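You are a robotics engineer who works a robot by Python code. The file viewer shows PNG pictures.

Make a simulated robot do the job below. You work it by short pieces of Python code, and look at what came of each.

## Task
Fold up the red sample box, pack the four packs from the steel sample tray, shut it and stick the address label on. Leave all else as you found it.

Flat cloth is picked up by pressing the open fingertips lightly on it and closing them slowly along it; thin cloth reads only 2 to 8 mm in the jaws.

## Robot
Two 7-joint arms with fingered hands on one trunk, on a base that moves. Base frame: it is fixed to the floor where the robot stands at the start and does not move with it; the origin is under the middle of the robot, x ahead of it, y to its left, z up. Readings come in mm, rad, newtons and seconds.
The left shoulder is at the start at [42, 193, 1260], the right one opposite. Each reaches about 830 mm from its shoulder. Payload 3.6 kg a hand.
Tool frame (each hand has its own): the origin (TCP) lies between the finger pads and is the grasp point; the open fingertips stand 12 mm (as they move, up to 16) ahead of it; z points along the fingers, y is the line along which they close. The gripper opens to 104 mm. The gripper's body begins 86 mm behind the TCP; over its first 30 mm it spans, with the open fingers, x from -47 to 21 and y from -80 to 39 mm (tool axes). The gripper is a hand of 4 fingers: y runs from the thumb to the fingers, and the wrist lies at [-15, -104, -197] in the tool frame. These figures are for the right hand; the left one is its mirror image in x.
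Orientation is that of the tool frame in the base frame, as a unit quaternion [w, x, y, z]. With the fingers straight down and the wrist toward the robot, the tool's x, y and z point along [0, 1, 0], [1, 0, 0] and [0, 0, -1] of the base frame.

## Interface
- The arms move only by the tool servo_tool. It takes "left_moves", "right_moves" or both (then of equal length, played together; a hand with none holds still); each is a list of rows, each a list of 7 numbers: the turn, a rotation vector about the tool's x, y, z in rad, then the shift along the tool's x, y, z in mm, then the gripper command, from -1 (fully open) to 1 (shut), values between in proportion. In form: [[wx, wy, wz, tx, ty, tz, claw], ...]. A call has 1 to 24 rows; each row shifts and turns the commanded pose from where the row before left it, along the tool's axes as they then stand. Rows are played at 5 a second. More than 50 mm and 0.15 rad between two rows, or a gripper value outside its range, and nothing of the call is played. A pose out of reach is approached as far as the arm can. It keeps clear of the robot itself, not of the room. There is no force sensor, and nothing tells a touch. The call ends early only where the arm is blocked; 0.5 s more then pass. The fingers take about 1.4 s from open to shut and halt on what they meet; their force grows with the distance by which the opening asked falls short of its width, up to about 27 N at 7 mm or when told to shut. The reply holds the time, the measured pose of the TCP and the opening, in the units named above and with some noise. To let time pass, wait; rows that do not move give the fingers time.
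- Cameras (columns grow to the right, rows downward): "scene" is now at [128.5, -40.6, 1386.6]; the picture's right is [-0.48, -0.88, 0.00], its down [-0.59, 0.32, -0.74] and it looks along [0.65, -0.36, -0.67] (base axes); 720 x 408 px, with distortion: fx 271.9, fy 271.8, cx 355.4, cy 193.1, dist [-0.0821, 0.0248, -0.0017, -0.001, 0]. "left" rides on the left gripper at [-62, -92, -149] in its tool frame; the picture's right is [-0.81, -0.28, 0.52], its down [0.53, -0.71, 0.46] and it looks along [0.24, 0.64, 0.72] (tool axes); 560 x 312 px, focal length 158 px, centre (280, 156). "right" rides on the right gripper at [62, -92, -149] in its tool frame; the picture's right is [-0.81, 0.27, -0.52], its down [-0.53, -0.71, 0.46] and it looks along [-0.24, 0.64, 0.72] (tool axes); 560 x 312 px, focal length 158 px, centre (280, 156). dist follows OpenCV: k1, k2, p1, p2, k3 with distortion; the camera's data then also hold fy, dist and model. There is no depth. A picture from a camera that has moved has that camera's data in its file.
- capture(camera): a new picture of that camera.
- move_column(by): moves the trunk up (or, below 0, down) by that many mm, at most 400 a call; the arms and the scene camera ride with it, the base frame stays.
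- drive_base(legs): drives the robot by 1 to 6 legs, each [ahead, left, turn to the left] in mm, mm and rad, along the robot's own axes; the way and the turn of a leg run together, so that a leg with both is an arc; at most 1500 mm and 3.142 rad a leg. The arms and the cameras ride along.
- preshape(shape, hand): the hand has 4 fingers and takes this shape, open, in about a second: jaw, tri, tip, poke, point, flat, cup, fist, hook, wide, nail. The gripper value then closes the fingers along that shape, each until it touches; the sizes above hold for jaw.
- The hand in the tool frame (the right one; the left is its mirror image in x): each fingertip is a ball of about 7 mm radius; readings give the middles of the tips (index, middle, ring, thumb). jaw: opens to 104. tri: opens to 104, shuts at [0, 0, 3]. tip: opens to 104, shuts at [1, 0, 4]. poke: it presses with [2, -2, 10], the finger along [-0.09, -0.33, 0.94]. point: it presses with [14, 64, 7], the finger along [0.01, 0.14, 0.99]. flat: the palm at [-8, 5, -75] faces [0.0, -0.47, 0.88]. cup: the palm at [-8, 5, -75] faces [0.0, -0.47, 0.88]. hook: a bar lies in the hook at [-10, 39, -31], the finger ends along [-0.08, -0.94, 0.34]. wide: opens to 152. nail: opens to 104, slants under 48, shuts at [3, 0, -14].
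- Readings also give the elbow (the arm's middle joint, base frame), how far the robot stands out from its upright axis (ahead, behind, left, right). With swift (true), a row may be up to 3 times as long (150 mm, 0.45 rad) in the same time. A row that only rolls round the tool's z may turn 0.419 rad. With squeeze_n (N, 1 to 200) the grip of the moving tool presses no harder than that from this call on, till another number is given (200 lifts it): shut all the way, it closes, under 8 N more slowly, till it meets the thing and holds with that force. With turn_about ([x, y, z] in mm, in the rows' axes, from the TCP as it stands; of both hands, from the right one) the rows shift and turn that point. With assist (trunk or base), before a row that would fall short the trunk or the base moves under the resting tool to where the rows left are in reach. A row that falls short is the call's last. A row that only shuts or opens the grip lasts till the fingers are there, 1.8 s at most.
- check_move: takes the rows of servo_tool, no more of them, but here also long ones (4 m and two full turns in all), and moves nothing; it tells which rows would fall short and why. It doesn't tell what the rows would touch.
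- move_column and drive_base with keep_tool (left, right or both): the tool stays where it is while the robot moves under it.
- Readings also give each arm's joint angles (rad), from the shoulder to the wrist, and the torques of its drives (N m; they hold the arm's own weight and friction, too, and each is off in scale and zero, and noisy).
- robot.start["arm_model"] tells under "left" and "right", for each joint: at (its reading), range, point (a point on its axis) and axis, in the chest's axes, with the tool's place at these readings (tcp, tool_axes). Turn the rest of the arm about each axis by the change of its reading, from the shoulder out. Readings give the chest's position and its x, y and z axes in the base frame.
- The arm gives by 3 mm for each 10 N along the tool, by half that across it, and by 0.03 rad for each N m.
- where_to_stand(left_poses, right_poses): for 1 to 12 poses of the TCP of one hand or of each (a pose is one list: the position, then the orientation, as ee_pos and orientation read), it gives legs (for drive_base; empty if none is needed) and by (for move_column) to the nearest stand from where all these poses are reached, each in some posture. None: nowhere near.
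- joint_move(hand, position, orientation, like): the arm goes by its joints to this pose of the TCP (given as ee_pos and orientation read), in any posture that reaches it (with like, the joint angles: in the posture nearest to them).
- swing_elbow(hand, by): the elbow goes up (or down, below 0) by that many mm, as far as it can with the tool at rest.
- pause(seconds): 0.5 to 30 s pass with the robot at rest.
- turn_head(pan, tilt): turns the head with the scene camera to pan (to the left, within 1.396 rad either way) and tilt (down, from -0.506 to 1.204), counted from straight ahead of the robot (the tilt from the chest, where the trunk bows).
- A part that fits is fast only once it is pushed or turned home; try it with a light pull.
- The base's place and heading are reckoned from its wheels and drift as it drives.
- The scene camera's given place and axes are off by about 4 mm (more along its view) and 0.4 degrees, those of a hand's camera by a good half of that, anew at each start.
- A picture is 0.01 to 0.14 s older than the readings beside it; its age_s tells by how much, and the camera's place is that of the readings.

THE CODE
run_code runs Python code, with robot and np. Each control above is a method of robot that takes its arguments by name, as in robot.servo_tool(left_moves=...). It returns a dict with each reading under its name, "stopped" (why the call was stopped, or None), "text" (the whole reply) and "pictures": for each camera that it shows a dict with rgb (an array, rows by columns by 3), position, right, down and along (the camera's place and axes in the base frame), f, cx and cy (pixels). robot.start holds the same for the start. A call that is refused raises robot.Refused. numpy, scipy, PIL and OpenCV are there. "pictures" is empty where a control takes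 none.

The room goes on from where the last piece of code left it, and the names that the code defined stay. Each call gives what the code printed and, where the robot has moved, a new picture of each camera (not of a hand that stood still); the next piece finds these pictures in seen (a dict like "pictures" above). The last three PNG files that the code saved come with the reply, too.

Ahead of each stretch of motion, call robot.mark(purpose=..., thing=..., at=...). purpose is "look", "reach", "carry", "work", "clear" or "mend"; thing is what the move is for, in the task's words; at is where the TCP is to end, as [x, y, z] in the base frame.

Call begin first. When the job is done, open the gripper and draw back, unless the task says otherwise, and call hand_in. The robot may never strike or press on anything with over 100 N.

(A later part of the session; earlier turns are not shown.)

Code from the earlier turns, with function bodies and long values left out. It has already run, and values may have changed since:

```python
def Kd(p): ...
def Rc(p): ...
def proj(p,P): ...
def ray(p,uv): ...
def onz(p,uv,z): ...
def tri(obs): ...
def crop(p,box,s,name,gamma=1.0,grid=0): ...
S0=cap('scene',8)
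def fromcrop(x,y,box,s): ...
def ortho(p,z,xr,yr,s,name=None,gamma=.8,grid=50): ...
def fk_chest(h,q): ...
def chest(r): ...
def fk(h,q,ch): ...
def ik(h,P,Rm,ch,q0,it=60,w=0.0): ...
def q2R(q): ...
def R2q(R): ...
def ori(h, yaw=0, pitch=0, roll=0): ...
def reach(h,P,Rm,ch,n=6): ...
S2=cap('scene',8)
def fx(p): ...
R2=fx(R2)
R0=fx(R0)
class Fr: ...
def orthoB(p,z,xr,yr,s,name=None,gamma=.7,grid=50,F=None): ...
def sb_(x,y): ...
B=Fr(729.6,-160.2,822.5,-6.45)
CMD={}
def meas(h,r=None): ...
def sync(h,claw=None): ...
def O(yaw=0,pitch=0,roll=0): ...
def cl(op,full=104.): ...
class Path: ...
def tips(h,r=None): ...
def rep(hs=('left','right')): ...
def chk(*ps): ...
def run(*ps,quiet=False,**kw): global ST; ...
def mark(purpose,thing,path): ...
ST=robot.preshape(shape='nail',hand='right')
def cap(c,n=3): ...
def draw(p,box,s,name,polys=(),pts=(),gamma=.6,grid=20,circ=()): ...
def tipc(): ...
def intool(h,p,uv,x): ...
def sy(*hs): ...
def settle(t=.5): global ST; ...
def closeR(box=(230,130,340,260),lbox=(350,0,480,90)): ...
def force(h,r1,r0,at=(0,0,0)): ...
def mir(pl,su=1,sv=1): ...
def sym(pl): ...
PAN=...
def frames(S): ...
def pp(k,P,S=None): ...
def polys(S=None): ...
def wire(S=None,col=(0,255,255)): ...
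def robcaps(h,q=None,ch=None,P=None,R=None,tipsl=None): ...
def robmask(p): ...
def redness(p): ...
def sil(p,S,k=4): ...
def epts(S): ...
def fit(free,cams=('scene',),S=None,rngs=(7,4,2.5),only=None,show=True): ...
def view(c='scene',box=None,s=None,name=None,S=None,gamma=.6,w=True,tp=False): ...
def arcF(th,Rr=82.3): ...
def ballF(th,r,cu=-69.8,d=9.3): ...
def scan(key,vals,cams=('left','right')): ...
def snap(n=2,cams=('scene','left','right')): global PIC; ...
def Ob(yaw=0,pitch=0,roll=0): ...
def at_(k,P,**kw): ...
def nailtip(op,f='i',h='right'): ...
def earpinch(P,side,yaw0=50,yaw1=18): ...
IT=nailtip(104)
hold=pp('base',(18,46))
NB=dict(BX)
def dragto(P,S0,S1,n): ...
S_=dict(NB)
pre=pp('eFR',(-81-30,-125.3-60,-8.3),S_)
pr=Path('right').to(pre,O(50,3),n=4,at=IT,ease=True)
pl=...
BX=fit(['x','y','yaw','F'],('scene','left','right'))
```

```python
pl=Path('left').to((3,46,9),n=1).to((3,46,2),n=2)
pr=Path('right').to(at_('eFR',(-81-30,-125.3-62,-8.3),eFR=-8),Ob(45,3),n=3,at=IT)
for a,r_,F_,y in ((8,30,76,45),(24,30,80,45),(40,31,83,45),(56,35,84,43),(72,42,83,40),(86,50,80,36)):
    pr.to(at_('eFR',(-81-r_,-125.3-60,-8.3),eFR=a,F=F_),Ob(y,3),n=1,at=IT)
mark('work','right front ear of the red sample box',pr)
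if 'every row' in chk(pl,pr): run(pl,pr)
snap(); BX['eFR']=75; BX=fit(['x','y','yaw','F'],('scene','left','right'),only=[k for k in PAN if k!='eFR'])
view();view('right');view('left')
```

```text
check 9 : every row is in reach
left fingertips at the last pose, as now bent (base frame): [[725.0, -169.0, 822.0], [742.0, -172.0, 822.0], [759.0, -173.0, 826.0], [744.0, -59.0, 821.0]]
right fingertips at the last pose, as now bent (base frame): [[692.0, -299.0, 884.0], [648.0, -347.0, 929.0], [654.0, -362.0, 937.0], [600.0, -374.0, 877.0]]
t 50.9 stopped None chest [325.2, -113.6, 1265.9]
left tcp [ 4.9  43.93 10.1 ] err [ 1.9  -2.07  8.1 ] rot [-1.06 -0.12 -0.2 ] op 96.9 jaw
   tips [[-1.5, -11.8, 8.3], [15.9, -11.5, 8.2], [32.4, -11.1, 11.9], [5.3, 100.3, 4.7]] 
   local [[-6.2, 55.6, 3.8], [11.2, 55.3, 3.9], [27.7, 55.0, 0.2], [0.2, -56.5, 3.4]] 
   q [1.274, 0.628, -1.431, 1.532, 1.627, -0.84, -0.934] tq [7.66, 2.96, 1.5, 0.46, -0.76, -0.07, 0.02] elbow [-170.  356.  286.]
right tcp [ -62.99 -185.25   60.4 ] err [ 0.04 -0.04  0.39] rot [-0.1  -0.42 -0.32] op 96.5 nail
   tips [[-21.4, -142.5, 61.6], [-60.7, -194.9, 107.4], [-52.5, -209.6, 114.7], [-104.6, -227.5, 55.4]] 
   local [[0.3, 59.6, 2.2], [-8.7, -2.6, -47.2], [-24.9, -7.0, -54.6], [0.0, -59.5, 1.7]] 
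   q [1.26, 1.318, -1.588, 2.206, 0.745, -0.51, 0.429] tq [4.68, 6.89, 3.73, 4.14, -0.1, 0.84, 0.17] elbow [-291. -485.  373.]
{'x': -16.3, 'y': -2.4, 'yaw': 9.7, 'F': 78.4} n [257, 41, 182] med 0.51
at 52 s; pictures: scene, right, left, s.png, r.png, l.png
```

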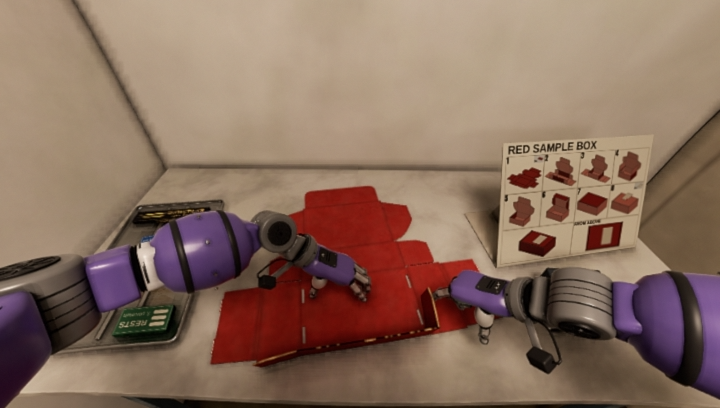

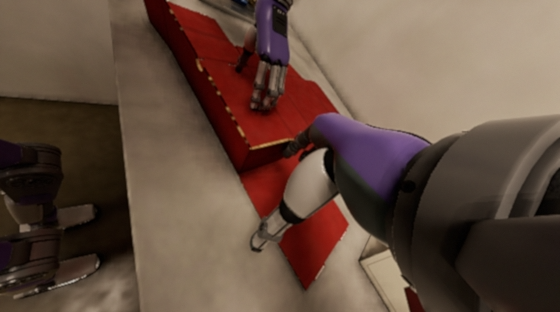

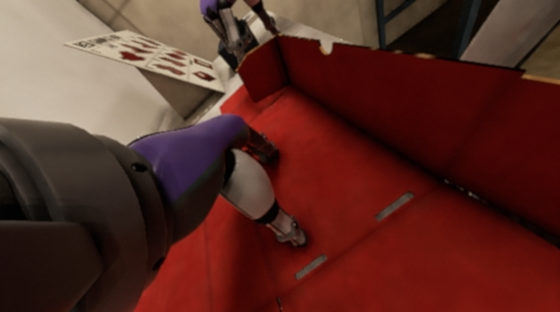

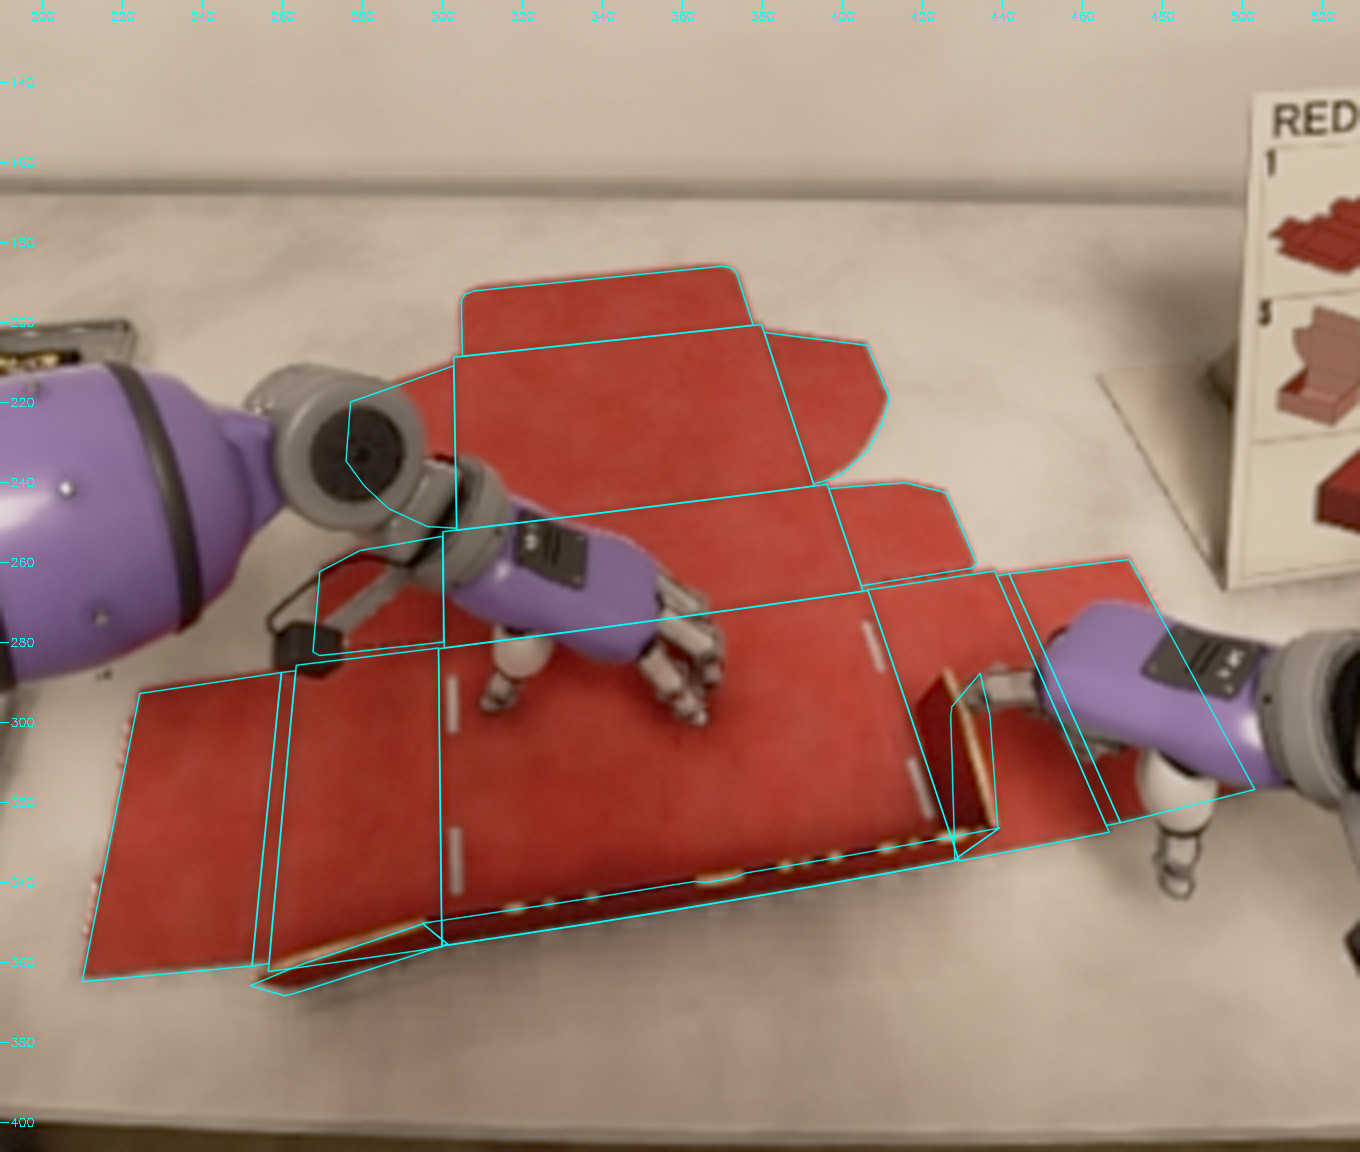

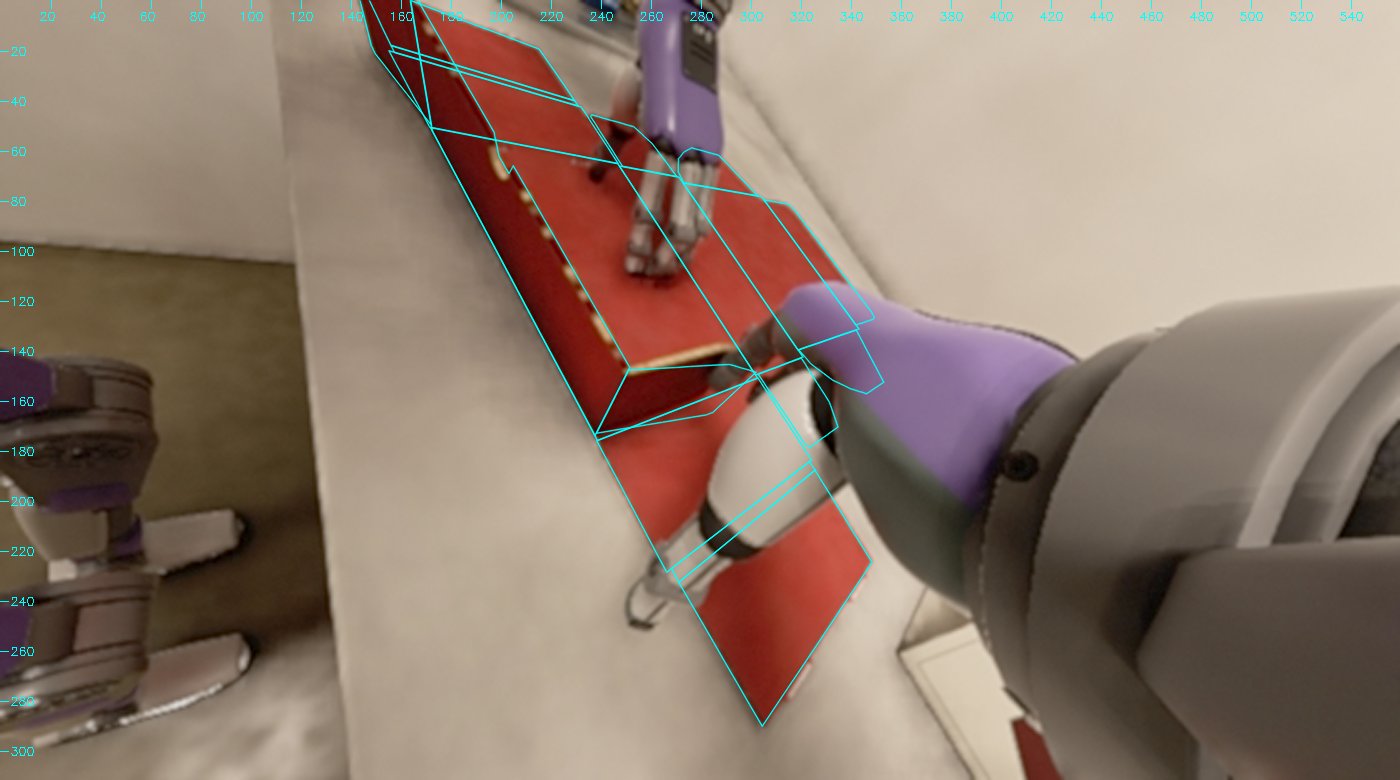

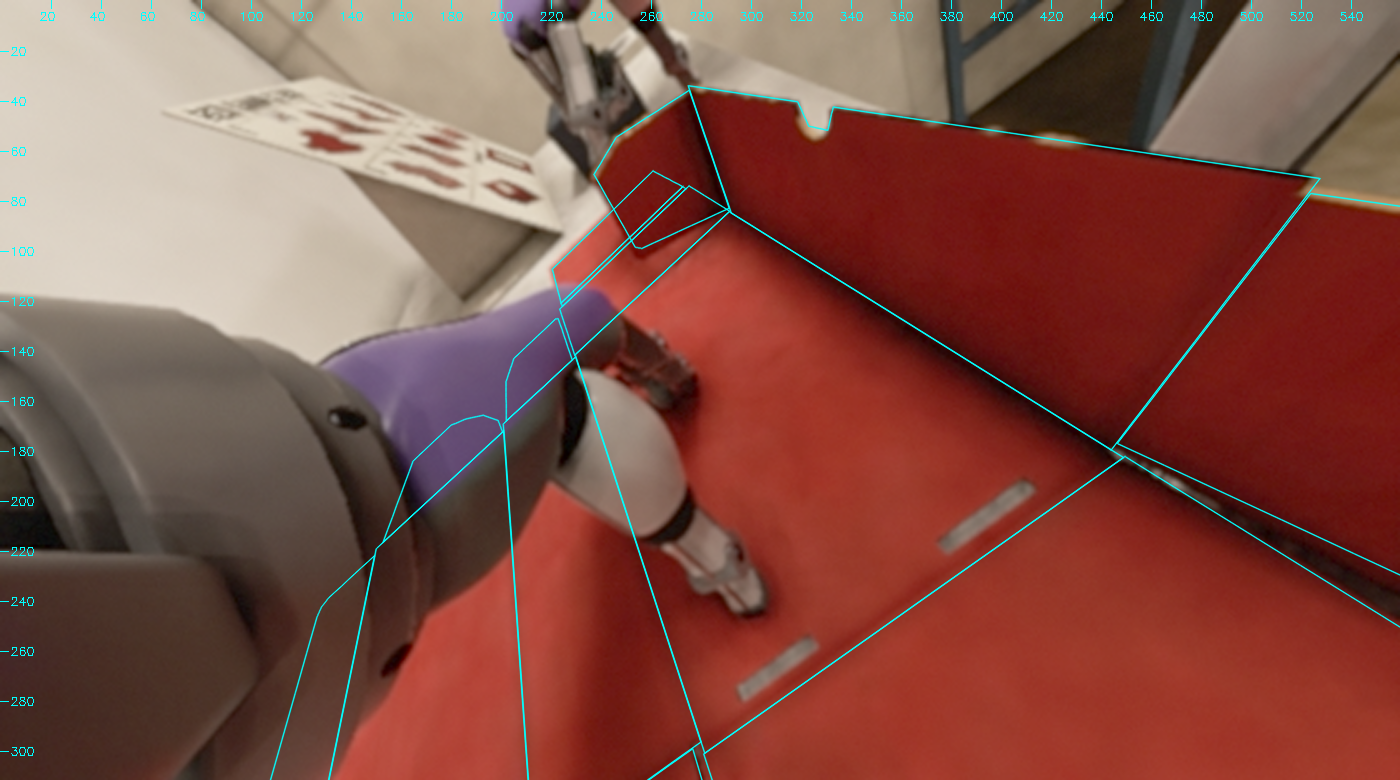

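```python
BX.update(F=76,eFR=88)
def earpinch2(P,side,yaw1=12):
    s=-1 if side=='R' else 1; k='eF'+side; IT=nailtip(104,'i',P.h)
    for a,y,r_,d_ in ((103,29,56,56),(119,21,60,53),(133,yaw1+2,62,50)):
        P.to(at_(k,(-81-r_,s*(125.3+d_),-8.3),**{k:a,'F':BX['F']-2}),Ob(-s*y,6),n=1,at=IT)
    mid=at_('F',(-81-63,s*(125.3-45),3.5))
    for op,a in ((88,140),(72,147),(56,153),(40,159),(24,165)):
        a_=at_(k,(-81-62,s*(125.3+47),-9),**{k:a}); it=nailtip(op,'i',P.h); Rm=Ob(-s*yaw1,9)
        th=a_+Rm@(nailtip(op,'t',P.h)-it); Rw,tw=frames(BX)['F']; d=(Rw.T@(th-tw))[2]
        if d>-10: a_=a_-Rw[:,2]*(d+10)
        P.to(a_,Rm,cl(op),n=1,at=it)
    P.to(mid,None,cl(9),n=1,at=(2*-s,0,-14)).wait(4)
    return P
pr=earpinch2(Path('right'),'R')
mark('work','right front ear of the red sample box',pr)
if 'every row' in chk(pr): run(pr)
snap(); BX['eFR']=168; BX=fit(['x','y','yaw','F'],('scene','left','right'),only=[k for k in PAN if k!='eFR'])
view();view('right',(200,80,400,280),6);view('left')
```

```text
check 13 : every row is in reach
right fingertips at the last pose, as now bent (base frame): [[677.0, -233.0, 876.0], [620.0, -258.0, 918.0], [619.0, -275.0, 925.0], [571.0, -262.0, 860.0]]
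t 54.9 stopped None chest [325.1, -113.9, 1265.6]
right tcp [-91.71 -97.62  51.3 ] err [-0.2   0.66  1.85] rot [ 0.04 -0.08 -0.02] op 42.7 nail
   tips [[-75.4, -90.4, 50.3], [-97.2, -109.4, 106.4], [-98.2, -126.7, 110.9], [-101.0, -97.7, 68.8]] 
   local [[0.7, 17.5, 3.8], [-8.9, -0.6, -55.9], [-24.6, -7.1, -61.5], [3.4, -5.8, -18.6]] 
   q [0.937, 1.019, -1.492, 2.405, -0.08, -1.124, 1.288] tq [4.06, 5.1, 2.34, 5.76, -0.37, 0.65, 0.25] elbow [-268. -437.  285.]
{'x': -16.5, 'y': -2.2, 'yaw': 9.9, 'F': 82.6} n [257, 37, 149] med 0.63
at 55 s; pictures: scene, right, s.png, r.png, l.png
```

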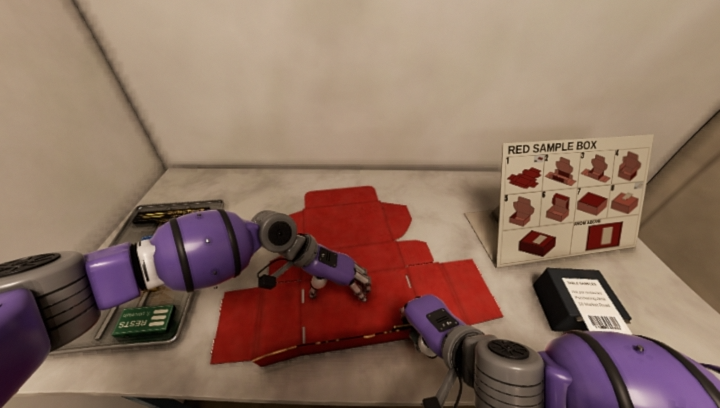

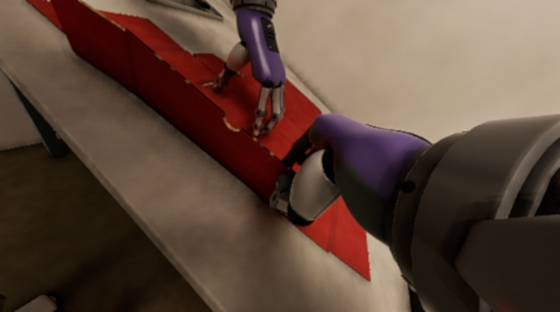

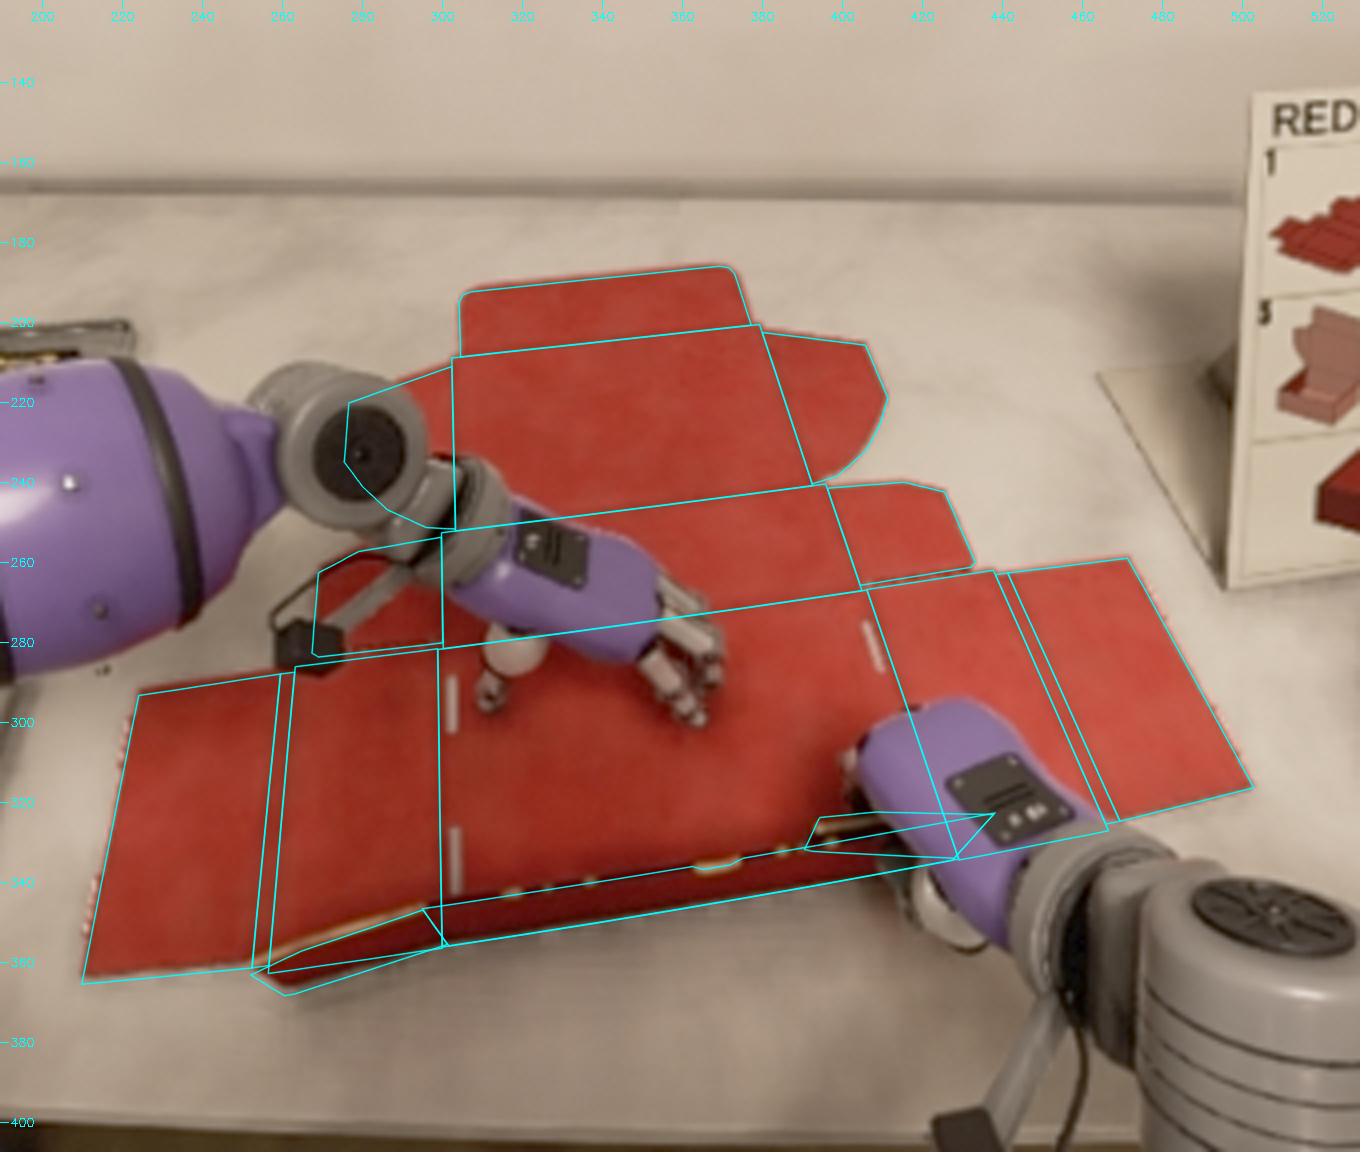

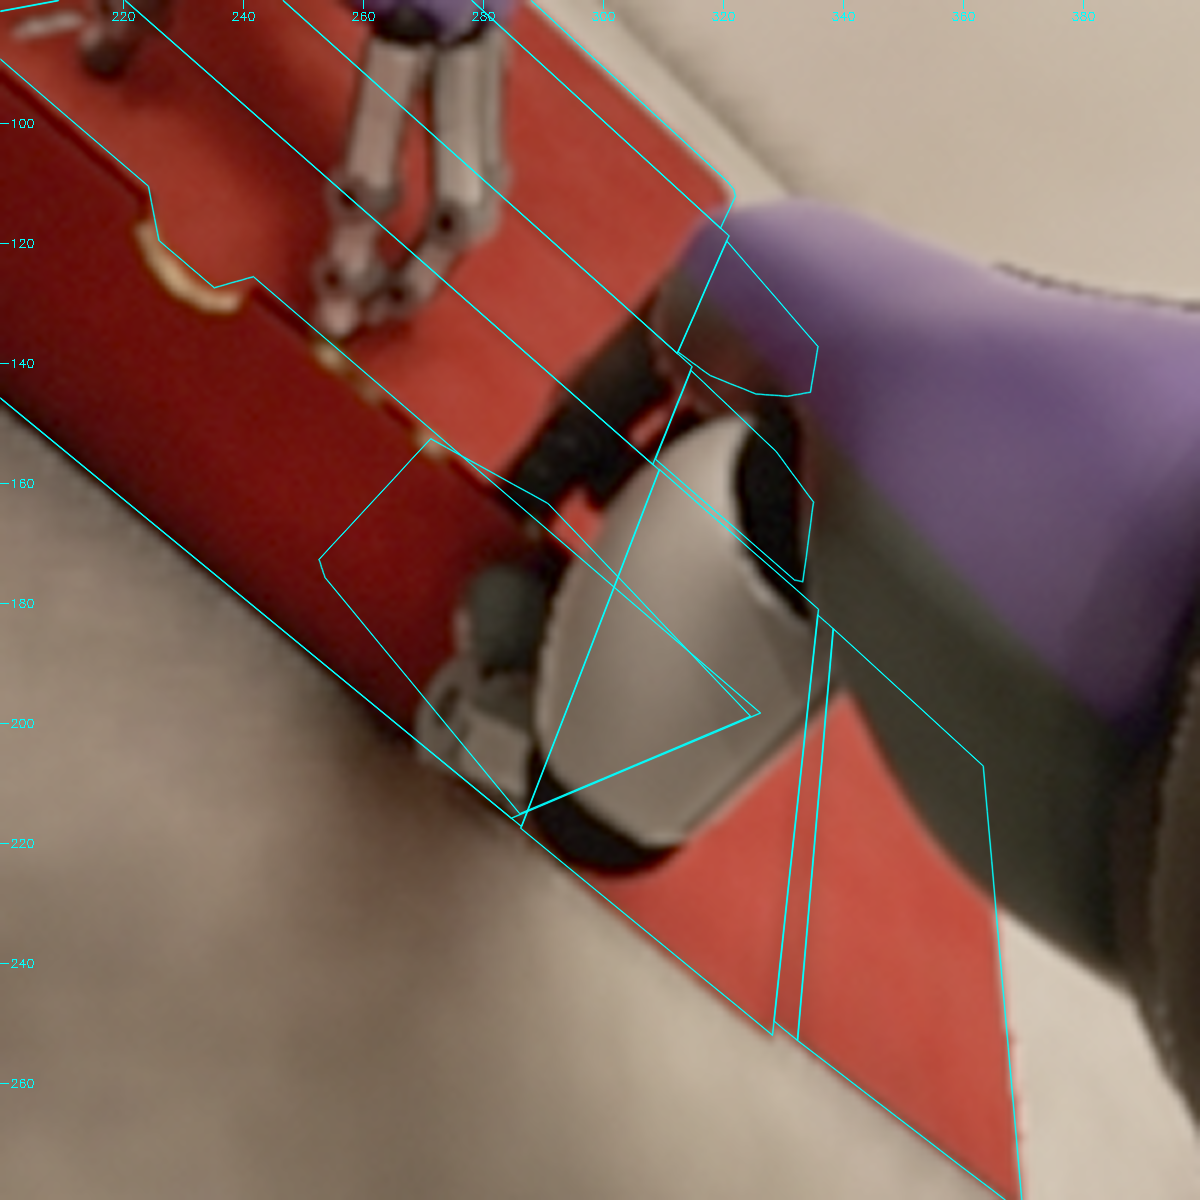

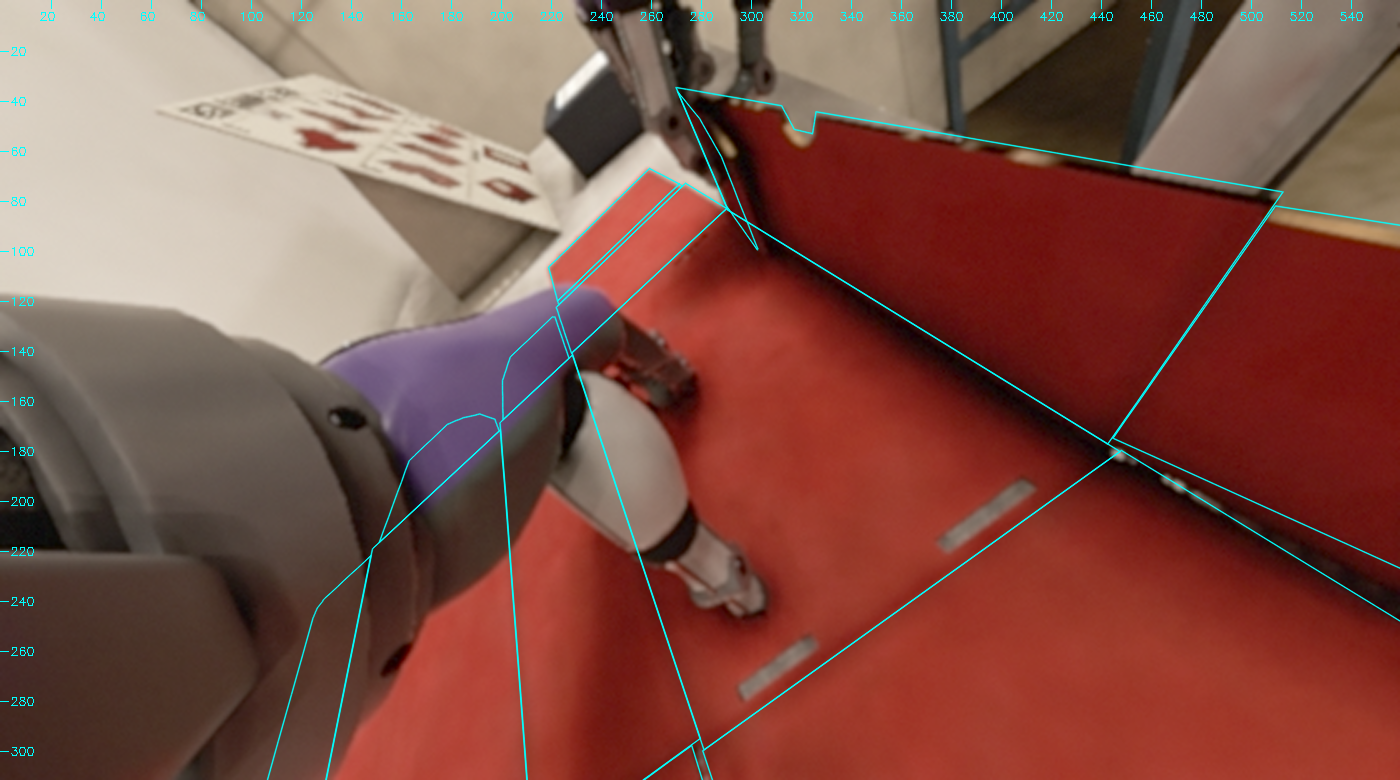

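```python
def T2(*obs):
    X,res=tri(obs); return B.b(X).round(1),np.abs(res).max()
cS=lambda x,y:fromcrop(x,y,(490,128),9); cR=lambda x,y:fromcrop(x,y,(0,0),5); cD=lambda x,y:fromcrop(x,y,(525,255),10)
print('card TL',T2((S2,cS(118,132)),(R2,cR(1457,160))))
print('card BL',T2((S2,cS(62,1255)),(R2,cR(1175,690))))
print('card TR',T2((S2,cS(1482,55)),(S0,fromcrop(1078,68,(355,50),11)),(R0,fromcrop(1612,578,(90,0),5))))
print('card BR',B.b(onz(S2,cS(1315,1070),B.o[2])))
print('disp back-left top',T2((S2,cD(226,132)),(R2,cR(1292,760))))
print('disp front-left bottom',T2((S2,cD(280,762)),(R2,cR(1138,970))))
print('label BL',T2((S2,cD(376,230)),(R2,cR(1305,812))))
print('label FL',T2((S2,cD(660,797)),(R2,cR(1182,1018))))
print('label FR',T2((S2,cD(1098,820)),(R2,cR(1312,1100))))
print('label BR',T2((S2,cD(738,246)),(R2,cR(1430,897))))
e=at_('eKR',(118,-201)); print(e)
```

```text
card TL (array([ 231.2, -315.2,  263.9]), np.float64(0.06))
card BL (array([  85.5, -337.9,    3. ]), np.float64(0.58))
card TR (array([ 284.7, -723.1,  264.7]), np.float64(0.72))
card BR [[ 146.04 -754.35    0.  ]]
disp back-left top (array([  35. , -408.3,   72.7]), np.float64(0.26))
disp front-left bottom (array([ -69.6, -401.8,    2.4]), np.float64(0.97))
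label BL (array([   8. , -424.9,   77.9]), np.float64(0.52))
label FL (array([-104.1, -419.2,   72. ]), np.float64(0.95))
label FR (array([-116.5, -473.3,   95.5]), np.float64(1.31))
label BR (array([   1.8, -499. ,   81.6]), np.float64(0.96))
[ 134.41 -179.82    1.3 ]
at 55 s; pictures: none, as the robot has not moved
```

```python
THB=np.array([0.9,-32.3,-14.0])
pr=Path('right').by((3,0,0),c=cl(35),n=1).by((3,0,8),c=cl(49),n=1).by((4,-2,22),n=1).by((8,-8,18),n=1)
n0=len(pr.k)
tgt=at_('base',(118,-201-16,0)); tgt[2]=16
pr.to(tgt+(-45,-5,75),Ob(42,8),n=5,at=THB).to(tgt,Ob(52,8),n=3,at=THB).smooth(1,n0-1)
mark('reach','right rear ear of the red sample box',pr)
if 'every row' in chk(pr): run(pr)
snap(); BX.update(eFR=88,F=77); BX=fit(['x','y','yaw','F'],('scene','left'),only=[k for k in PAN if k!='eFR'])
view();view('right',tp=True);view('left')
```

```text
check 12 : every row is in reach
right fingertips at the last pose, as now bent (base frame): [[872.0, -326.0, 829.0], [866.0, -354.0, 887.0], [876.0, -368.0, 891.0], [858.0, -345.0, 848.0]]
t 58.0 stopped None chest [325.6, -113.6, 1265.4]
right tcp [ 149.91 -161.68    7.  ] err [-4.02  4.38  0.37] rot [ 0.06  0.08 -0.13] op 49.2 nail
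   tips [[163.0, -134.6, 24.7], [153.5, -174.9, 53.1], [165.1, -187.1, 62.2], [133.0, -191.4, 15.0]] 
   local [[1.3, 32.2, -13.3], [-9.3, -3.4, -47.1], [-25.3, -7.4, -56.8], [0.9, -32.7, -12.7]] 
   q [1.326, 0.658, -1.386, 1.002, 2.063, -0.709, -1.189] tq [11.36, 4.67, 3.44, 2.72, 0.4, 0.29, 0.18] elbow [-152. -352.  299.]
{'x': -15.9, 'y': -1.9, 'yaw': 9.7, 'F': 77.5} n [274, 48] med 0.48
at 58 s; pictures: scene, right, s.png, r.png, l.png
```

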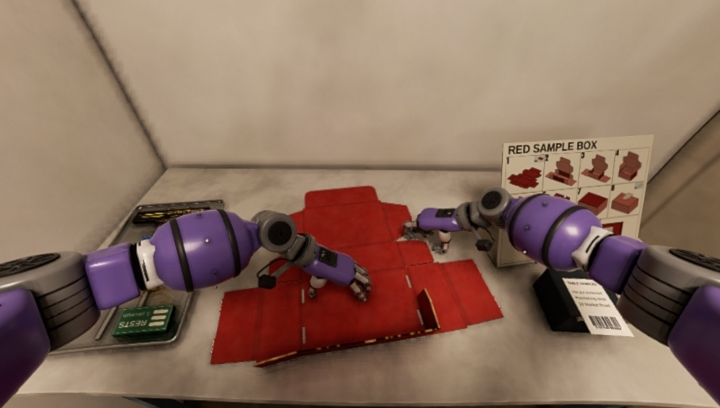

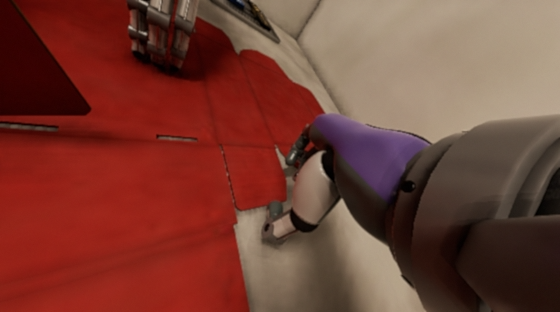

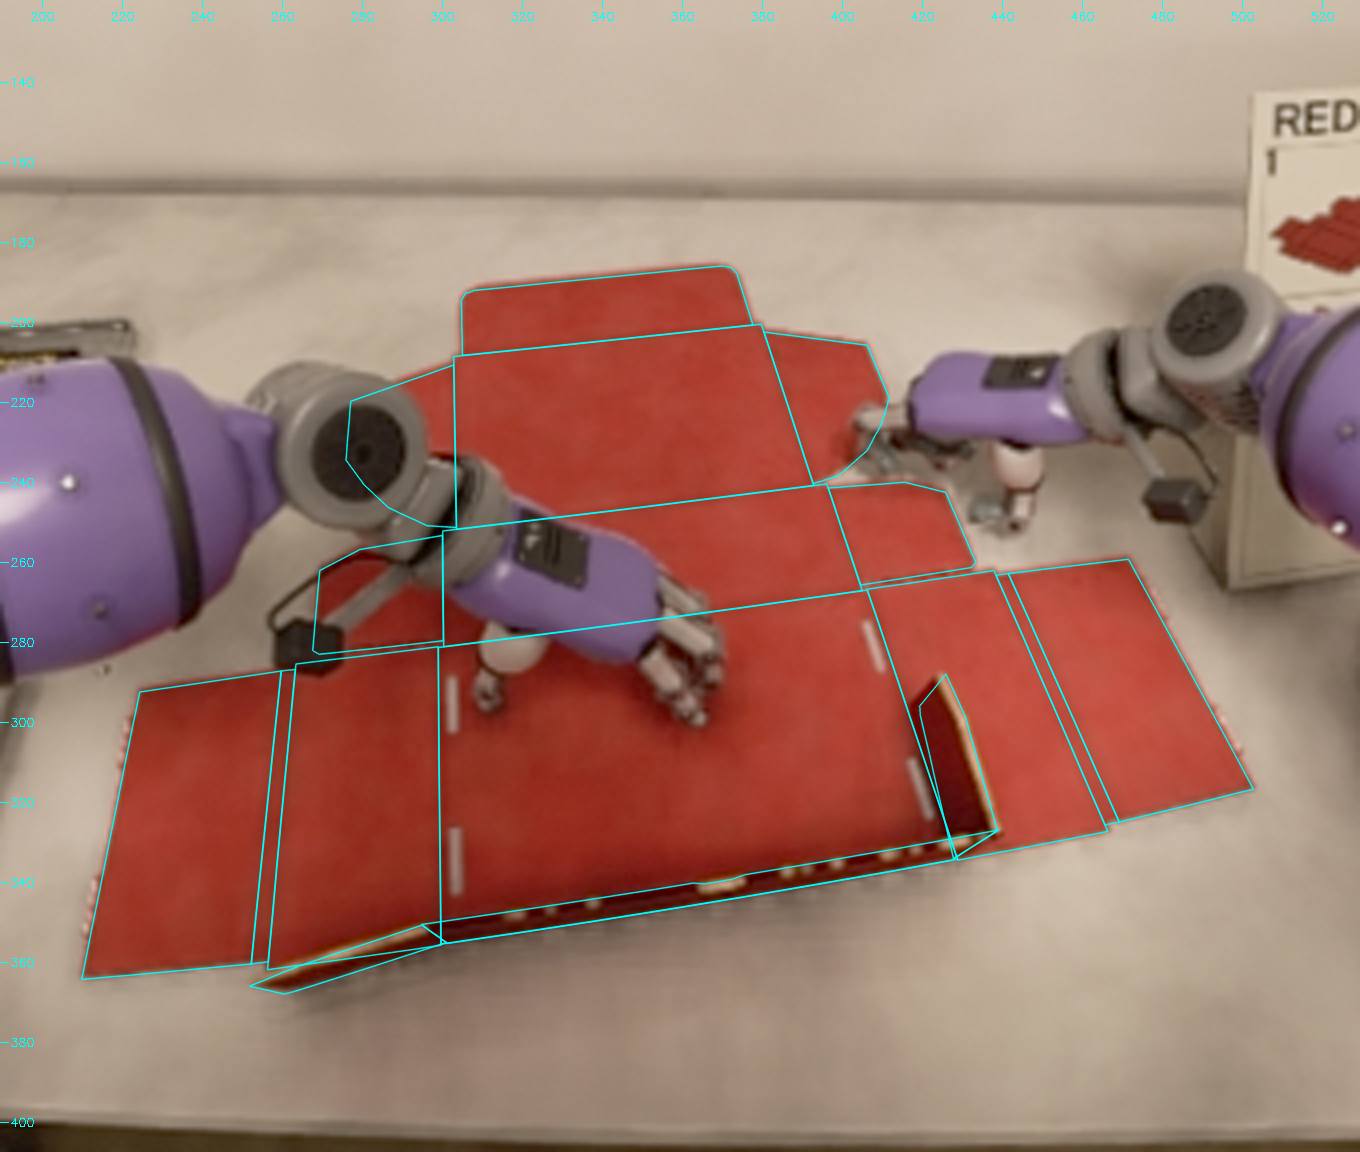

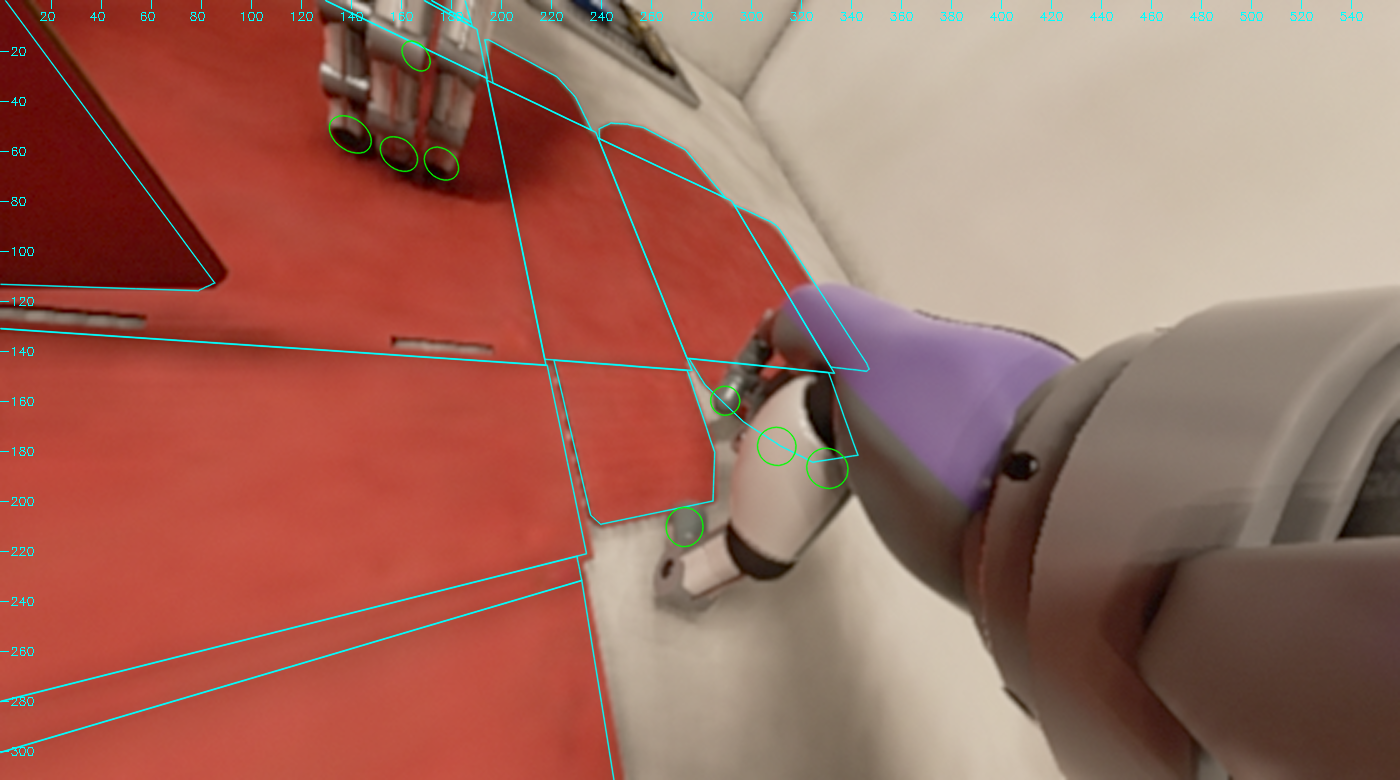

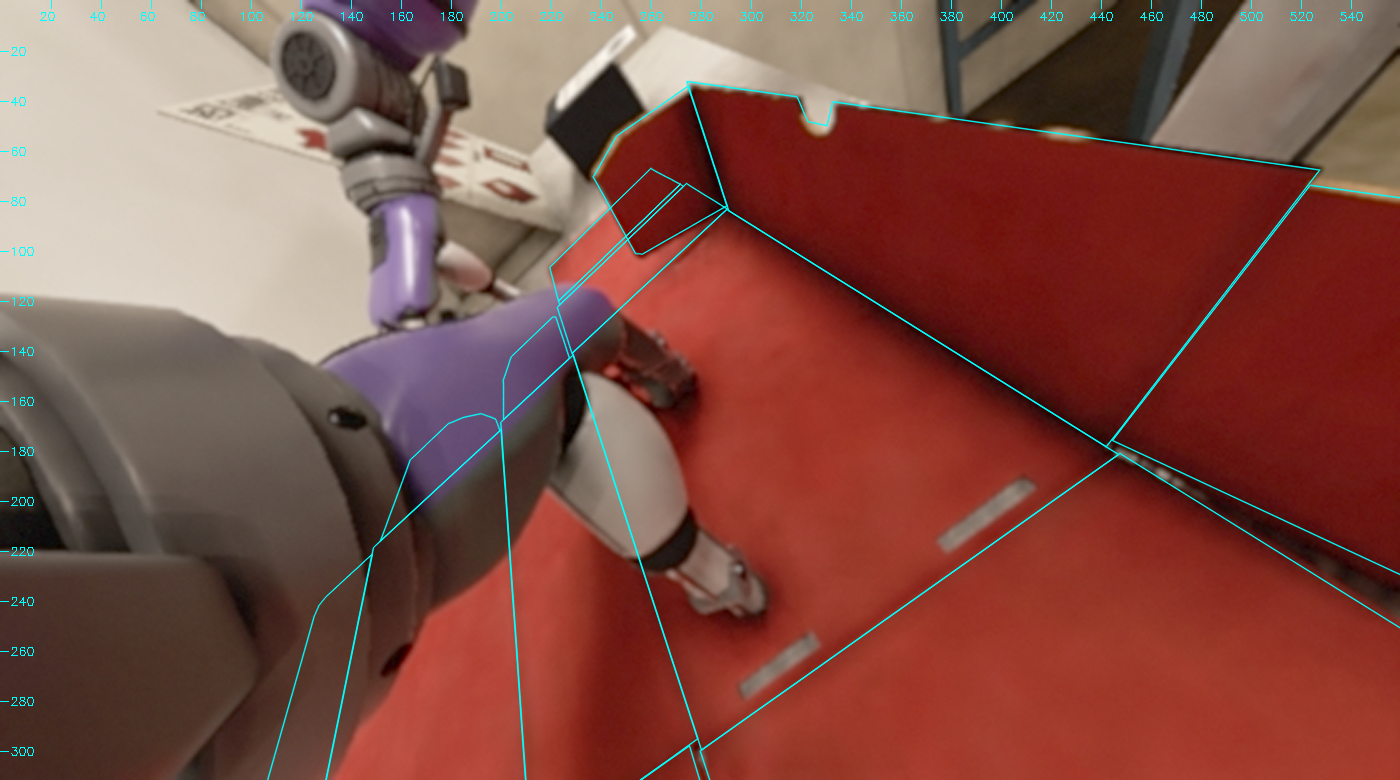

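```python
BX['eFR']=89
def fkb(h): return B.b(fk(h,ST[h+'_joint angles'],chest(ST))[0])
def inb(P,k='base',S=None):
    R,t=frames(S or BX)[k]; return (np.array(P)-t)@R
settle(); rep(['right']); print(fkb('right'),inb(tips('right')[3]))
```

```text
t 58.5 stopped None chest [325.5, -113.7, 1265.4]
right tcp [ 149.65 -162.01    6.9 ] err [-4.29  4.05  0.27] rot [-0.17  0.11  0.01] op 49.2 nail
   tips [[162.7, -134.8, 24.4], [153.3, -175.0, 53.1], [164.9, -187.2, 62.2], [132.8, -191.7, 15.0]] 
   local [[1.3, 32.2, -13.3], [-9.3, -3.4, -47.1], [-25.3, -7.4, -56.8], [0.9, -32.7, -12.7]] 
   q [1.326, 0.66, -1.388, 1.007, 2.059, -0.703, -1.183] tq [11.61, 5.0, 3.6, 2.64, 0.44, 0.27, 0.18] elbow [-155. -356.  302.]
[ 150.23 -161.73    6.33] [ 114.73 -212.03   13.75]
at 59 s; pictures: scene
```

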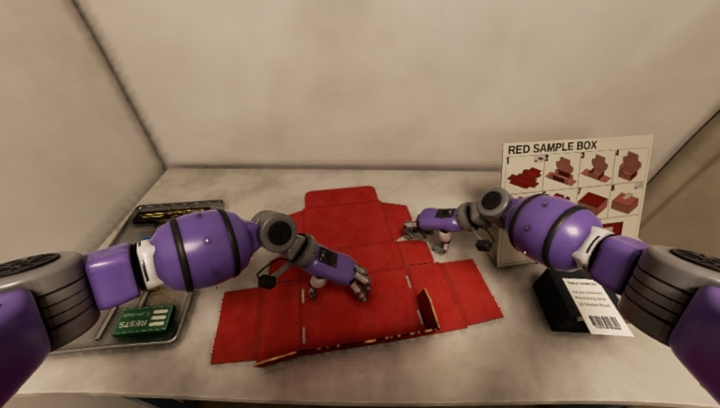

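```python
def thumb(h):
    p,R=meas(h); loc=THB*[1 if h=='right' else -1,1,1]
    return (B.b(p)+fkb(h))/2+B.R.T@R@loc
def arcpt(k,hinge,dirn,ang,r,d,S=None):
    # point at radius r from a crease along the flat direction dirn, d outside the panel's middle plane
    P=np.r_[np.array(hinge,float)+r*np.array(dirn,float),-d]; S=dict(S or BX); S[k]=ang; return pp(k,P,S)
def nailarc(k,hinge,dirn,Rr,ang,comp=1.5):
    # thumb centre while the nail carries the edge
    S=dict(BX); S[k]=ang; e=pp(k,np.r_[np.array(hinge,float)+(Rr-comp)*np.array(dirn,float),0],S)
    S[k]=0; Rw,_=frames(S)[k]; out=Rw@np.r_[dirn,0]
    return e+out*np.interp(ang,[0,10,60],[6.3,6.5,9.3])+Rw[:,2]*np.interp(ang,[0,10,60],[4.2,3.8,2.7])
hR=(115,-125.3); dR=(0,-1)
t0=thumb('right'); offR=B.b(CMD['right'][0])-t0; print(t0,inb(t0))
pr=Path('right')
a=arcpt('eKR',hR,dR,0,75.7+13,0); a[2]=8; pr.to(a+offR,n=1); a[2]=3.8; pr.to(a+offR,n=1)
a=nailarc('eKR',hR,dR,75.7,0,2.0); a[2]=3.8; pr.to(a+offR,n=3).wait(1)
for ang in (3,7,12,18,25): pr.to(nailarc('eKR',hR,dR,75.7,ang,2.0)+offR,n=1)
mark('work','right rear ear of the red sample box',pr)
if 'every row' in chk(pr): run(pr)
print(inb(thumb('right')))
snap(); BX['eKR']=25
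view();view('right',(180,100,380,280),6,tp=True)
```

```text
[ 133.2  -191.37   16.1 ] [ 115.17 -211.77   14.8 ]
check 11 : every row is in reach
right fingertips at the last pose, as now bent (base frame): [[879.0, -304.0, 867.0], [864.0, -343.0, 895.0], [875.0, -356.0, 904.0], [843.0, -356.0, 858.0]]
t 61.8 stopped None chest [325.3, -113.7, 1265.9]
right tcp [ 152.07 -152.28   26.7 ] err [0.37 1.65 0.25] rot [-0.01 -0.27 -0.01] op 48.9 nail
   tips [[165.0, -125.2, 44.4], [155.4, -165.4, 72.9], [167.0, -177.6, 82.0], [134.8, -180.8, 36.4]] 
   local [[1.3, 32.2, -13.3], [-9.3, -3.4, -47.1], [-25.3, -7.4, -56.8], [1.8, -31.6, -14.3]] 
   q [1.368, 0.688, -1.424, 1.084, 2.033, -0.688, -1.101] tq [11.14, 3.81, 4.17, 2.35, 0.49, 0.23, 0.16] elbow [-151. -366.  315.]
[ 117.58 -203.4    34.19]
at 62 s; pictures: scene, right, s.png, r.png
```

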